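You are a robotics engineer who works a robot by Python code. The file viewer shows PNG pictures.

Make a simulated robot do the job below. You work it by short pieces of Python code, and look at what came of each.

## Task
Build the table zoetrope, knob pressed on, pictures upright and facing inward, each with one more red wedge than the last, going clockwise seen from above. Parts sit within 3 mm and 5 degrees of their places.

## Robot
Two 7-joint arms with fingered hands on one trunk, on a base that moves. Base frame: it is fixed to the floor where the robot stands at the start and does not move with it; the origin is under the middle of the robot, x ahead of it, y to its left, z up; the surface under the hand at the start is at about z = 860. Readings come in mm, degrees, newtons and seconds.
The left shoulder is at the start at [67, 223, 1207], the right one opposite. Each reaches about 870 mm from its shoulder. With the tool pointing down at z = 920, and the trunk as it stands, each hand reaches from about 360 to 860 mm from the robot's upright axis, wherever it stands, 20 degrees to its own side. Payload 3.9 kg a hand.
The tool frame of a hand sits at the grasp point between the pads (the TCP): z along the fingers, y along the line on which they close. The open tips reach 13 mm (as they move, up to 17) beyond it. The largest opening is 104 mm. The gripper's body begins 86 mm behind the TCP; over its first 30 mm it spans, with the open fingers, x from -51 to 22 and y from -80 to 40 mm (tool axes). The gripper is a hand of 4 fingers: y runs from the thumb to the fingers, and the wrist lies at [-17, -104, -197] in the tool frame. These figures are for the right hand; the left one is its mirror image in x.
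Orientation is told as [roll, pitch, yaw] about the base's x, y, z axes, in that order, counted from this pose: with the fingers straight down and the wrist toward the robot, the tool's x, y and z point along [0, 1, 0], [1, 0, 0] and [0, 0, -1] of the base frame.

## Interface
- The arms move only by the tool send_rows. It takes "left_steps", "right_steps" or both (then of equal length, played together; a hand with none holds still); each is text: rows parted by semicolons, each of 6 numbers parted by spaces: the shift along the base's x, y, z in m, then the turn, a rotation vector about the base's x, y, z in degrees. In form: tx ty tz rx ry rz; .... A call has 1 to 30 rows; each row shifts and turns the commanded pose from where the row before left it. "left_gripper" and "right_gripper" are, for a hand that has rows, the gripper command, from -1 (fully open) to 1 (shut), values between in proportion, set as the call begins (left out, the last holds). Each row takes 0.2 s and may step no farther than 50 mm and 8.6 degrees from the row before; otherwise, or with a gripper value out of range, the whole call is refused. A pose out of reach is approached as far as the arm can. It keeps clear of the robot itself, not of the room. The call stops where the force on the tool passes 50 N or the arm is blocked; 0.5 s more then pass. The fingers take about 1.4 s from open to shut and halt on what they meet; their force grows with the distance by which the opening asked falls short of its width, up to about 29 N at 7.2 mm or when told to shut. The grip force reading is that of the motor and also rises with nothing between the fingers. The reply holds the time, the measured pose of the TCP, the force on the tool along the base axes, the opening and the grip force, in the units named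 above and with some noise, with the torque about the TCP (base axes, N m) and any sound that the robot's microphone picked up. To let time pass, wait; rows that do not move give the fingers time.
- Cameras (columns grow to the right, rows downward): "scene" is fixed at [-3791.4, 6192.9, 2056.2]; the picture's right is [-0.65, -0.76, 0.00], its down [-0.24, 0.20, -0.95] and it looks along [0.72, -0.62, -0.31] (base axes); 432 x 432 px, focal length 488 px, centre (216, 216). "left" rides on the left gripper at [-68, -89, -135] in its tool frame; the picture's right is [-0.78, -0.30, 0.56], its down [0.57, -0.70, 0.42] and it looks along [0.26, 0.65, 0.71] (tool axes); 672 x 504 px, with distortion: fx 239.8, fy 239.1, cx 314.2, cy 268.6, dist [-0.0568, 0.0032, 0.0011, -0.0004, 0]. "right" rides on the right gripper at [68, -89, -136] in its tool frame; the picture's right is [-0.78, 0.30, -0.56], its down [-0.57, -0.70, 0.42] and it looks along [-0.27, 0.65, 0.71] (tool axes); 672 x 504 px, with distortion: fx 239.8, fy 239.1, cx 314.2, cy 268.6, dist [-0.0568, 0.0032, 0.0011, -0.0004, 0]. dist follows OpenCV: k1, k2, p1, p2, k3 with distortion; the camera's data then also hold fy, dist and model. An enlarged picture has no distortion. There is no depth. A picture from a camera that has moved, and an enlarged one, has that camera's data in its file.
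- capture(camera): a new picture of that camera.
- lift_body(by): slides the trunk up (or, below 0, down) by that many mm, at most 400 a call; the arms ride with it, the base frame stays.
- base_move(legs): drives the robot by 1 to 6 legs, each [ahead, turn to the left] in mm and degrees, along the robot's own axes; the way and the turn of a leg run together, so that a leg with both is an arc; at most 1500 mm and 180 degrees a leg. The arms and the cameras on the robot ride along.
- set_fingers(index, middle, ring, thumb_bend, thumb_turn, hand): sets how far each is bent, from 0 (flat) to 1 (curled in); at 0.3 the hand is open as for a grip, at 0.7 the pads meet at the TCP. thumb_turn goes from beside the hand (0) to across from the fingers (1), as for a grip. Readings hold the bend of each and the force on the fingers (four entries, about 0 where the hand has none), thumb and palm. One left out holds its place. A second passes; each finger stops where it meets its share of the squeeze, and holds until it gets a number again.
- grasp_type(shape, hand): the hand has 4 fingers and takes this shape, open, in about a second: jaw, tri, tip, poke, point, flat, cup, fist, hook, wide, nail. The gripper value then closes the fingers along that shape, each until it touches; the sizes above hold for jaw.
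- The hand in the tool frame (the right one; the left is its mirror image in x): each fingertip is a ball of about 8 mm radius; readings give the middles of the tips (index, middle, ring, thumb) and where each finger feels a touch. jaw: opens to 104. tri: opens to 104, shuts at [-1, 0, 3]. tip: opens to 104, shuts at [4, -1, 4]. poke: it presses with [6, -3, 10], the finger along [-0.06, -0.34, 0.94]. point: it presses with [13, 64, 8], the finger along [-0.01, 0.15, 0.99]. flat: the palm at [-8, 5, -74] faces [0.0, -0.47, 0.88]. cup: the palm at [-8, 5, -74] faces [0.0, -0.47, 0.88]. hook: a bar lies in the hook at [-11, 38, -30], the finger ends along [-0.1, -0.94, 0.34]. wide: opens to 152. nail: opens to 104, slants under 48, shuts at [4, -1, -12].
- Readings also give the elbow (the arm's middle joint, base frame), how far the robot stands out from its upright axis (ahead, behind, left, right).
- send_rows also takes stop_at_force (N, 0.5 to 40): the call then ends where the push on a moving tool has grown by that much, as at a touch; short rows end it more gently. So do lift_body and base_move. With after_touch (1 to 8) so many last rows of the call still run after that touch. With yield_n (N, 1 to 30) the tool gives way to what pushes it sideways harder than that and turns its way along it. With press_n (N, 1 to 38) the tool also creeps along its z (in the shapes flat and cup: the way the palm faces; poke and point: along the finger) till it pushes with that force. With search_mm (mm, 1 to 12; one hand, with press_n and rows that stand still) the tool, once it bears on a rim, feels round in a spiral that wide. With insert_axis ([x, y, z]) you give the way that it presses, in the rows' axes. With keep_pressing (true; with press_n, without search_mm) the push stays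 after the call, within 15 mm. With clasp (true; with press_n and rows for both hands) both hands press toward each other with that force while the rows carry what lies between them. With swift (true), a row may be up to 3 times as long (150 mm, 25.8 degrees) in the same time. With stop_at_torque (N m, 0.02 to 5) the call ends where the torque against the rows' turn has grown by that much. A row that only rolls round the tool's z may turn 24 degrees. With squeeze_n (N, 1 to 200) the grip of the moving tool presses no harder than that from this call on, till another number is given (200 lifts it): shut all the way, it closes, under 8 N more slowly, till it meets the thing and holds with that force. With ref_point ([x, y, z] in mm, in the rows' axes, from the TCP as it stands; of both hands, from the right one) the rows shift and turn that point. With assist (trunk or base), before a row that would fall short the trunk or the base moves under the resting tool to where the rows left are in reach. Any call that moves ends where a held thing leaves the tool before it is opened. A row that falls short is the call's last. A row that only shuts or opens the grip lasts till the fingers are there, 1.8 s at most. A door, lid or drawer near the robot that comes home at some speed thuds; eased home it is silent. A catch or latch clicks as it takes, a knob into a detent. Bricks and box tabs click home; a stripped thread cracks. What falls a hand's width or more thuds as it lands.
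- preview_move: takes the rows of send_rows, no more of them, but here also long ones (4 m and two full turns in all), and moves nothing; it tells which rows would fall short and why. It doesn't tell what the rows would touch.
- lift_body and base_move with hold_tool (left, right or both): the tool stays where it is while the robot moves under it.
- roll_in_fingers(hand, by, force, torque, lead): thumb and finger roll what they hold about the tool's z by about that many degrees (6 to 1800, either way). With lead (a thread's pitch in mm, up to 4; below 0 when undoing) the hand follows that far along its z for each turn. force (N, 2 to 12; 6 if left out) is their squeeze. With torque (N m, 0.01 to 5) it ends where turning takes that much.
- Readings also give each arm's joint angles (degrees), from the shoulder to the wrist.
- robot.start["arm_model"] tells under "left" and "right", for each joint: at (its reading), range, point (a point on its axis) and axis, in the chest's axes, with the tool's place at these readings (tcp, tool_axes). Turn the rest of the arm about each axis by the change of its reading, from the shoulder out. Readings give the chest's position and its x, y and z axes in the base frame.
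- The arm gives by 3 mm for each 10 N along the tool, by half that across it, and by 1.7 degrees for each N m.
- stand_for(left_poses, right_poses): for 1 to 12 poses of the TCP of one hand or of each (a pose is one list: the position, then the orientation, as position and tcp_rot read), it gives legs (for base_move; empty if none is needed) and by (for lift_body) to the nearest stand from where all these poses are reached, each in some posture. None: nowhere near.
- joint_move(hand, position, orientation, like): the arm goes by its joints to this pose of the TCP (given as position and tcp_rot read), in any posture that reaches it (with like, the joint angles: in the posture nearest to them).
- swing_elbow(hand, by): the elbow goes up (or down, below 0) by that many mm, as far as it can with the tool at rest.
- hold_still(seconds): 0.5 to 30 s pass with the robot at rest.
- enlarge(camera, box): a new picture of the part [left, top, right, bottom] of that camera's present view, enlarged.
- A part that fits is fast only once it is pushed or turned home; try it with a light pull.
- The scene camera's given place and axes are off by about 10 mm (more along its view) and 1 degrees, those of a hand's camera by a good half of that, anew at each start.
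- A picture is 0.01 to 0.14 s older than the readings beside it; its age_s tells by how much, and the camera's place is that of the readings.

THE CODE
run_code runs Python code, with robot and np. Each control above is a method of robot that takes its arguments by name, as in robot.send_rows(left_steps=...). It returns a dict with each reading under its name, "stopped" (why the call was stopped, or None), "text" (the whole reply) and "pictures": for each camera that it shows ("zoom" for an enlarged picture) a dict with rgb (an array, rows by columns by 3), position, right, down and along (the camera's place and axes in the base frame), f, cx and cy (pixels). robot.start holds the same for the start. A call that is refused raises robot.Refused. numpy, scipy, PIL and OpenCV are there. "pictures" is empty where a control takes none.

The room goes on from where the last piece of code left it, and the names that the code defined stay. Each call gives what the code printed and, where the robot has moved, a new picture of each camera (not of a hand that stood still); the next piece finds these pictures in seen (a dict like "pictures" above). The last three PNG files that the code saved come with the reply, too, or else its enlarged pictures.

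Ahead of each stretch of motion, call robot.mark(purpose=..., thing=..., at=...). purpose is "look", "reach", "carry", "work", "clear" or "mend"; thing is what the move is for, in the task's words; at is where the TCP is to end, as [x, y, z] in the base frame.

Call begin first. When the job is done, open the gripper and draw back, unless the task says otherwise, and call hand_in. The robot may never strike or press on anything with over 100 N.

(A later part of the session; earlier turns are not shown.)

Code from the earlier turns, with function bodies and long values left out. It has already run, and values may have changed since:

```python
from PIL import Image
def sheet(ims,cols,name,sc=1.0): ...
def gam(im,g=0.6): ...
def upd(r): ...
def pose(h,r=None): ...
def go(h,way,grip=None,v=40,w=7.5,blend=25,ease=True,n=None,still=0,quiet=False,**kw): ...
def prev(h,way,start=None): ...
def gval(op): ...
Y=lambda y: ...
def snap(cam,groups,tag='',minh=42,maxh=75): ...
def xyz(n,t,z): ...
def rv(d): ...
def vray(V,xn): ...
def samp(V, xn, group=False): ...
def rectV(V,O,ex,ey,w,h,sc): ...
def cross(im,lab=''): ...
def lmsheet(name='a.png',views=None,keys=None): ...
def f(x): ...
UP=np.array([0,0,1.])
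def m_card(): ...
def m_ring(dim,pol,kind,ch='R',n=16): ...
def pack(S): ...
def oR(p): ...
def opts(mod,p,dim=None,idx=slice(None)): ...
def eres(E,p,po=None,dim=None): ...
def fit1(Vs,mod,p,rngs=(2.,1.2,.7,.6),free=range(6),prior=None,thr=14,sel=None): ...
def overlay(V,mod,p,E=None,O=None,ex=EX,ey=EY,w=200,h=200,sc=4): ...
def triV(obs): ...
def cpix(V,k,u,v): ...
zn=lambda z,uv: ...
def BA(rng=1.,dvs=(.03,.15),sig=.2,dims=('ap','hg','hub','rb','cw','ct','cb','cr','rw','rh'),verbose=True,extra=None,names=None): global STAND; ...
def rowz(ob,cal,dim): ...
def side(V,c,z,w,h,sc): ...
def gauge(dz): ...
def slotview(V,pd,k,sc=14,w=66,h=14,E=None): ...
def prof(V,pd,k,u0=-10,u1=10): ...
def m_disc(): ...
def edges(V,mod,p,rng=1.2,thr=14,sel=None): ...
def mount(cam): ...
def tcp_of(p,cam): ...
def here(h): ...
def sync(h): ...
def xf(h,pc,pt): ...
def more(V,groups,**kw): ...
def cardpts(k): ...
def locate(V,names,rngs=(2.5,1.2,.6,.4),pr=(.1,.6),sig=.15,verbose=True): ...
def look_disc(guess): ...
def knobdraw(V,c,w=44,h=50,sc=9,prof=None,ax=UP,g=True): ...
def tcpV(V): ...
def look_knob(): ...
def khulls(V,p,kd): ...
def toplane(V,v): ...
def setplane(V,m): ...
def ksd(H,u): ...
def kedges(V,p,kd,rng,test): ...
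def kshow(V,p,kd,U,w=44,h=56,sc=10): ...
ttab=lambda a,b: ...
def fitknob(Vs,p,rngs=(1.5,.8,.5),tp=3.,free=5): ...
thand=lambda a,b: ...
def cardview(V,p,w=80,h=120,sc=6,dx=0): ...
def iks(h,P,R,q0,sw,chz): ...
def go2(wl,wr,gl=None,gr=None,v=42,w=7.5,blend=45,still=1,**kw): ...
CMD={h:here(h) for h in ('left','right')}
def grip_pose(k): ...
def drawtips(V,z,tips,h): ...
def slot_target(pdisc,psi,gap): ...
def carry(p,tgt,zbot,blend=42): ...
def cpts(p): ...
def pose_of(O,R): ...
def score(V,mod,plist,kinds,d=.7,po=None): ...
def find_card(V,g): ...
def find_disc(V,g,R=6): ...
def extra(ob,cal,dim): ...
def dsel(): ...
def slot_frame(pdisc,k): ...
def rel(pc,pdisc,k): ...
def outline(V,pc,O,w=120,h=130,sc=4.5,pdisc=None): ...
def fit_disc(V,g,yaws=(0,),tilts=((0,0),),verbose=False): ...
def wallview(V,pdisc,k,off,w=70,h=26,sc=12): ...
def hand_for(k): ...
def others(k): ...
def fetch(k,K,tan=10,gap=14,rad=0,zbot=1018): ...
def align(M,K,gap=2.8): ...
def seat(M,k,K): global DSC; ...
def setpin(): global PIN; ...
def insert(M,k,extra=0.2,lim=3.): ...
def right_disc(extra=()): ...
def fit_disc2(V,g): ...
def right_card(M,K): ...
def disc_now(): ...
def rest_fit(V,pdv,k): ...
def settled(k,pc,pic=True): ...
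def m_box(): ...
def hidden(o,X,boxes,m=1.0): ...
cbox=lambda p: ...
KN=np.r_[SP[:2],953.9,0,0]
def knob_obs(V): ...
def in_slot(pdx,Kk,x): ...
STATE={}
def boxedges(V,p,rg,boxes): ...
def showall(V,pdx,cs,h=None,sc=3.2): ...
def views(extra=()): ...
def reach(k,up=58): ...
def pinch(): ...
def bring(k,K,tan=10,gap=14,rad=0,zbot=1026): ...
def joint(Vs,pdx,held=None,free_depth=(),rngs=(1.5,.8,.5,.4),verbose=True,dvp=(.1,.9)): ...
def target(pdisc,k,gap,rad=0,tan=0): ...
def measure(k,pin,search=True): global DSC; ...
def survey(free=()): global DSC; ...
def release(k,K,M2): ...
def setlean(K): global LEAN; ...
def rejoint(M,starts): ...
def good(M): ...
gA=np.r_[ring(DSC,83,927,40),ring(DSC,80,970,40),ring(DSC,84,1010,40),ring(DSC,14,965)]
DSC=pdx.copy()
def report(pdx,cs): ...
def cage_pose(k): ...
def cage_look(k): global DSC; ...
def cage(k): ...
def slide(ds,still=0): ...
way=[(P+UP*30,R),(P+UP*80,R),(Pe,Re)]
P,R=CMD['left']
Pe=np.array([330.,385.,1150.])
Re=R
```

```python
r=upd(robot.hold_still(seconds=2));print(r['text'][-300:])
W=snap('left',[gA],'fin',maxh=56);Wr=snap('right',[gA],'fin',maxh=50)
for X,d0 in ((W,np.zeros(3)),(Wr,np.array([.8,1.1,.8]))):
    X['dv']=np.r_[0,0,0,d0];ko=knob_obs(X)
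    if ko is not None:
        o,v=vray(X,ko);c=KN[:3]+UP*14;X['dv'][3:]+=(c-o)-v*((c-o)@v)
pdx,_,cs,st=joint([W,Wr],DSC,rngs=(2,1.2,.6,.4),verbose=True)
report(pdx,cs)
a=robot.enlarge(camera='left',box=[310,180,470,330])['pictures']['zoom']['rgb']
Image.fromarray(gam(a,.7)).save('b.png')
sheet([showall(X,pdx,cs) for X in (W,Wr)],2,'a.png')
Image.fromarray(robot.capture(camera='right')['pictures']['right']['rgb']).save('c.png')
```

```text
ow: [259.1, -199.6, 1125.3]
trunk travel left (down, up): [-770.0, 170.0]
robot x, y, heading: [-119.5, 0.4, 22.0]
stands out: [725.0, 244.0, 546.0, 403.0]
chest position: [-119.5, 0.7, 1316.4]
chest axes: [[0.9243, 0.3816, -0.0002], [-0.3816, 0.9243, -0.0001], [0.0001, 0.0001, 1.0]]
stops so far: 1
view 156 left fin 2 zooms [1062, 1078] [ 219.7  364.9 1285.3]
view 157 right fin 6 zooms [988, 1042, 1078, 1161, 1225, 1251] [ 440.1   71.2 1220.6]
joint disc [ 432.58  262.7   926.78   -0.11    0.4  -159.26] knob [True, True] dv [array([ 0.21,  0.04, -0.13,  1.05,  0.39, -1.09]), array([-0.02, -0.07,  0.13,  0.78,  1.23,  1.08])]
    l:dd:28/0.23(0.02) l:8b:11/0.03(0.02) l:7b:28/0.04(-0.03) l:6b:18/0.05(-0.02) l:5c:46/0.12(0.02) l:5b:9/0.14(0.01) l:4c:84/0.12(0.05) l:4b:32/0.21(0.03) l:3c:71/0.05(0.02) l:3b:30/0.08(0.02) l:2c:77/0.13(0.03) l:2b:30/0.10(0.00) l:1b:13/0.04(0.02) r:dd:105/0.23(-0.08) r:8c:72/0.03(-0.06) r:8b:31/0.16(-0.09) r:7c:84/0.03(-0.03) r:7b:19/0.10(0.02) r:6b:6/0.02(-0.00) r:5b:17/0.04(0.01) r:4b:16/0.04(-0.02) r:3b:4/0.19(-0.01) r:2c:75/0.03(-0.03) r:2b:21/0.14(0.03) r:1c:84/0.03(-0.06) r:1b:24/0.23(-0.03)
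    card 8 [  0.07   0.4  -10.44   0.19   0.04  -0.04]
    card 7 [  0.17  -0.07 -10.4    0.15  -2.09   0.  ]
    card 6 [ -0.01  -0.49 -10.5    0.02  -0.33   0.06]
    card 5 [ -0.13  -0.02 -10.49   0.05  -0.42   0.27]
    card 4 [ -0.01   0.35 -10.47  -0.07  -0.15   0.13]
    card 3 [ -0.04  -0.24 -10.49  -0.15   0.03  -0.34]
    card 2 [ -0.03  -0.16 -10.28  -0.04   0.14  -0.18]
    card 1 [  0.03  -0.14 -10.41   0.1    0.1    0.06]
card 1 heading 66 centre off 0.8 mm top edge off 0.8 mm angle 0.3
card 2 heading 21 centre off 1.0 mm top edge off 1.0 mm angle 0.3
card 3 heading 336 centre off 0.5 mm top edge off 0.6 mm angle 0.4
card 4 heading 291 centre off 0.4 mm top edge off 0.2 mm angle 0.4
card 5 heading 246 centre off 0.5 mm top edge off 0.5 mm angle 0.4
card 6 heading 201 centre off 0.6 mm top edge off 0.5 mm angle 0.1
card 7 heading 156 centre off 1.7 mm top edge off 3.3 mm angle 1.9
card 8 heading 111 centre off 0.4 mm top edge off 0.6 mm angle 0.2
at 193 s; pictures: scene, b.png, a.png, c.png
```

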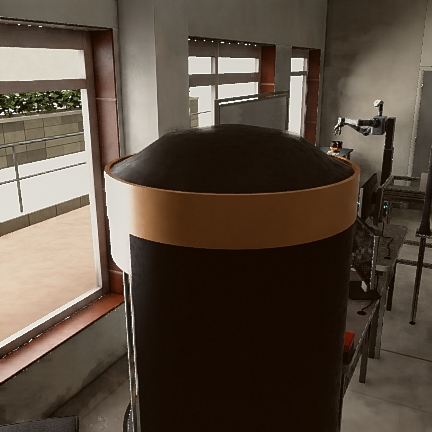

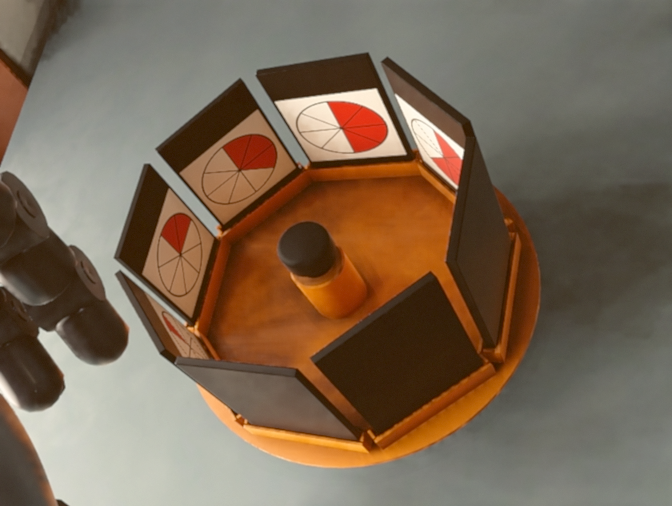

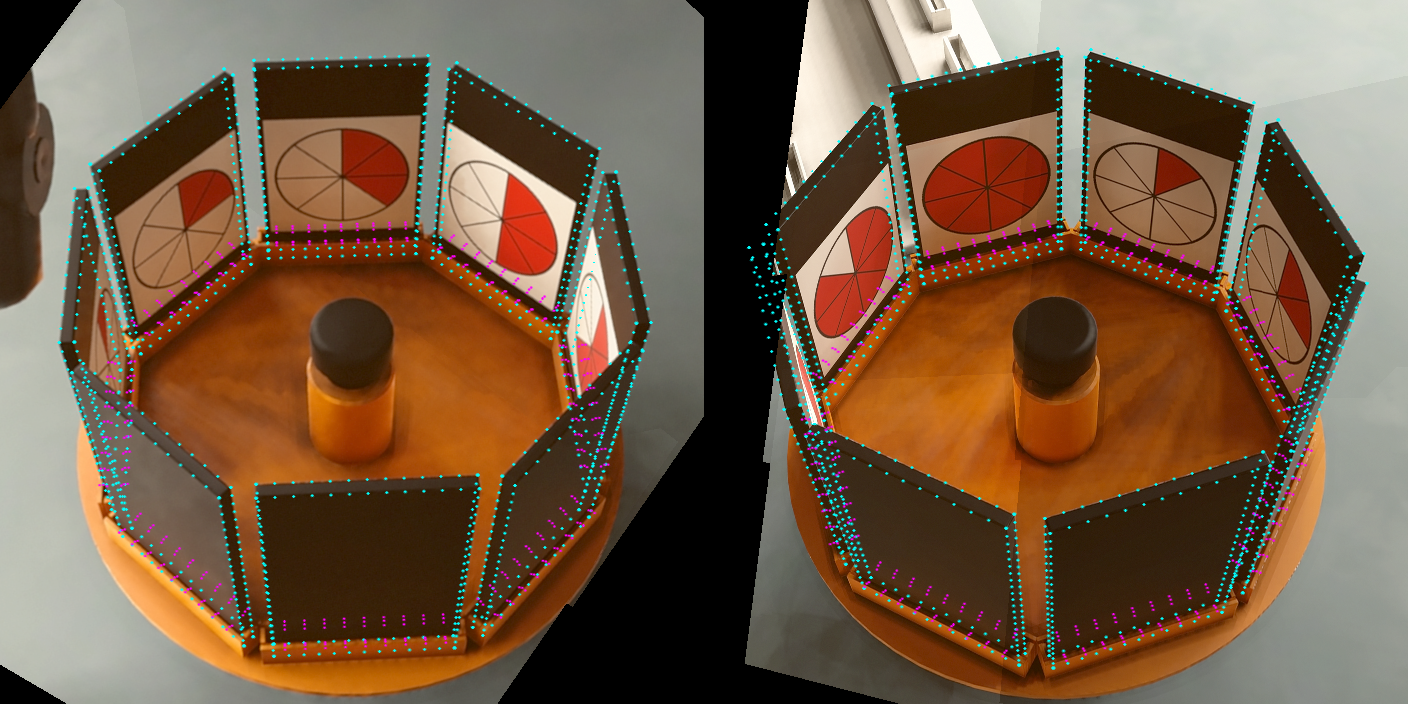

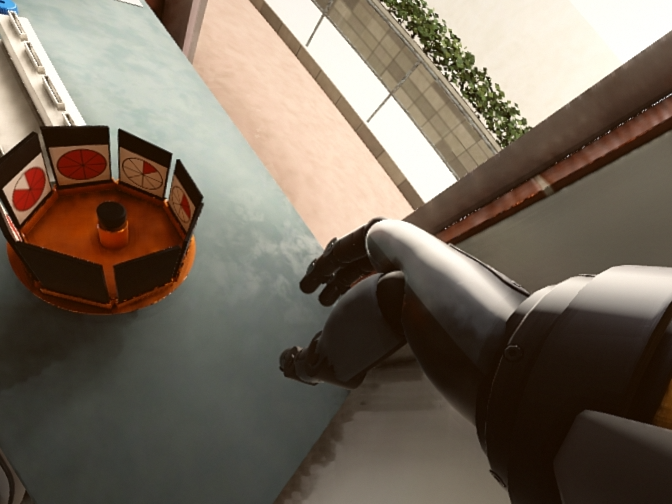

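Request:
hand_in()

```text
Handed in.
```

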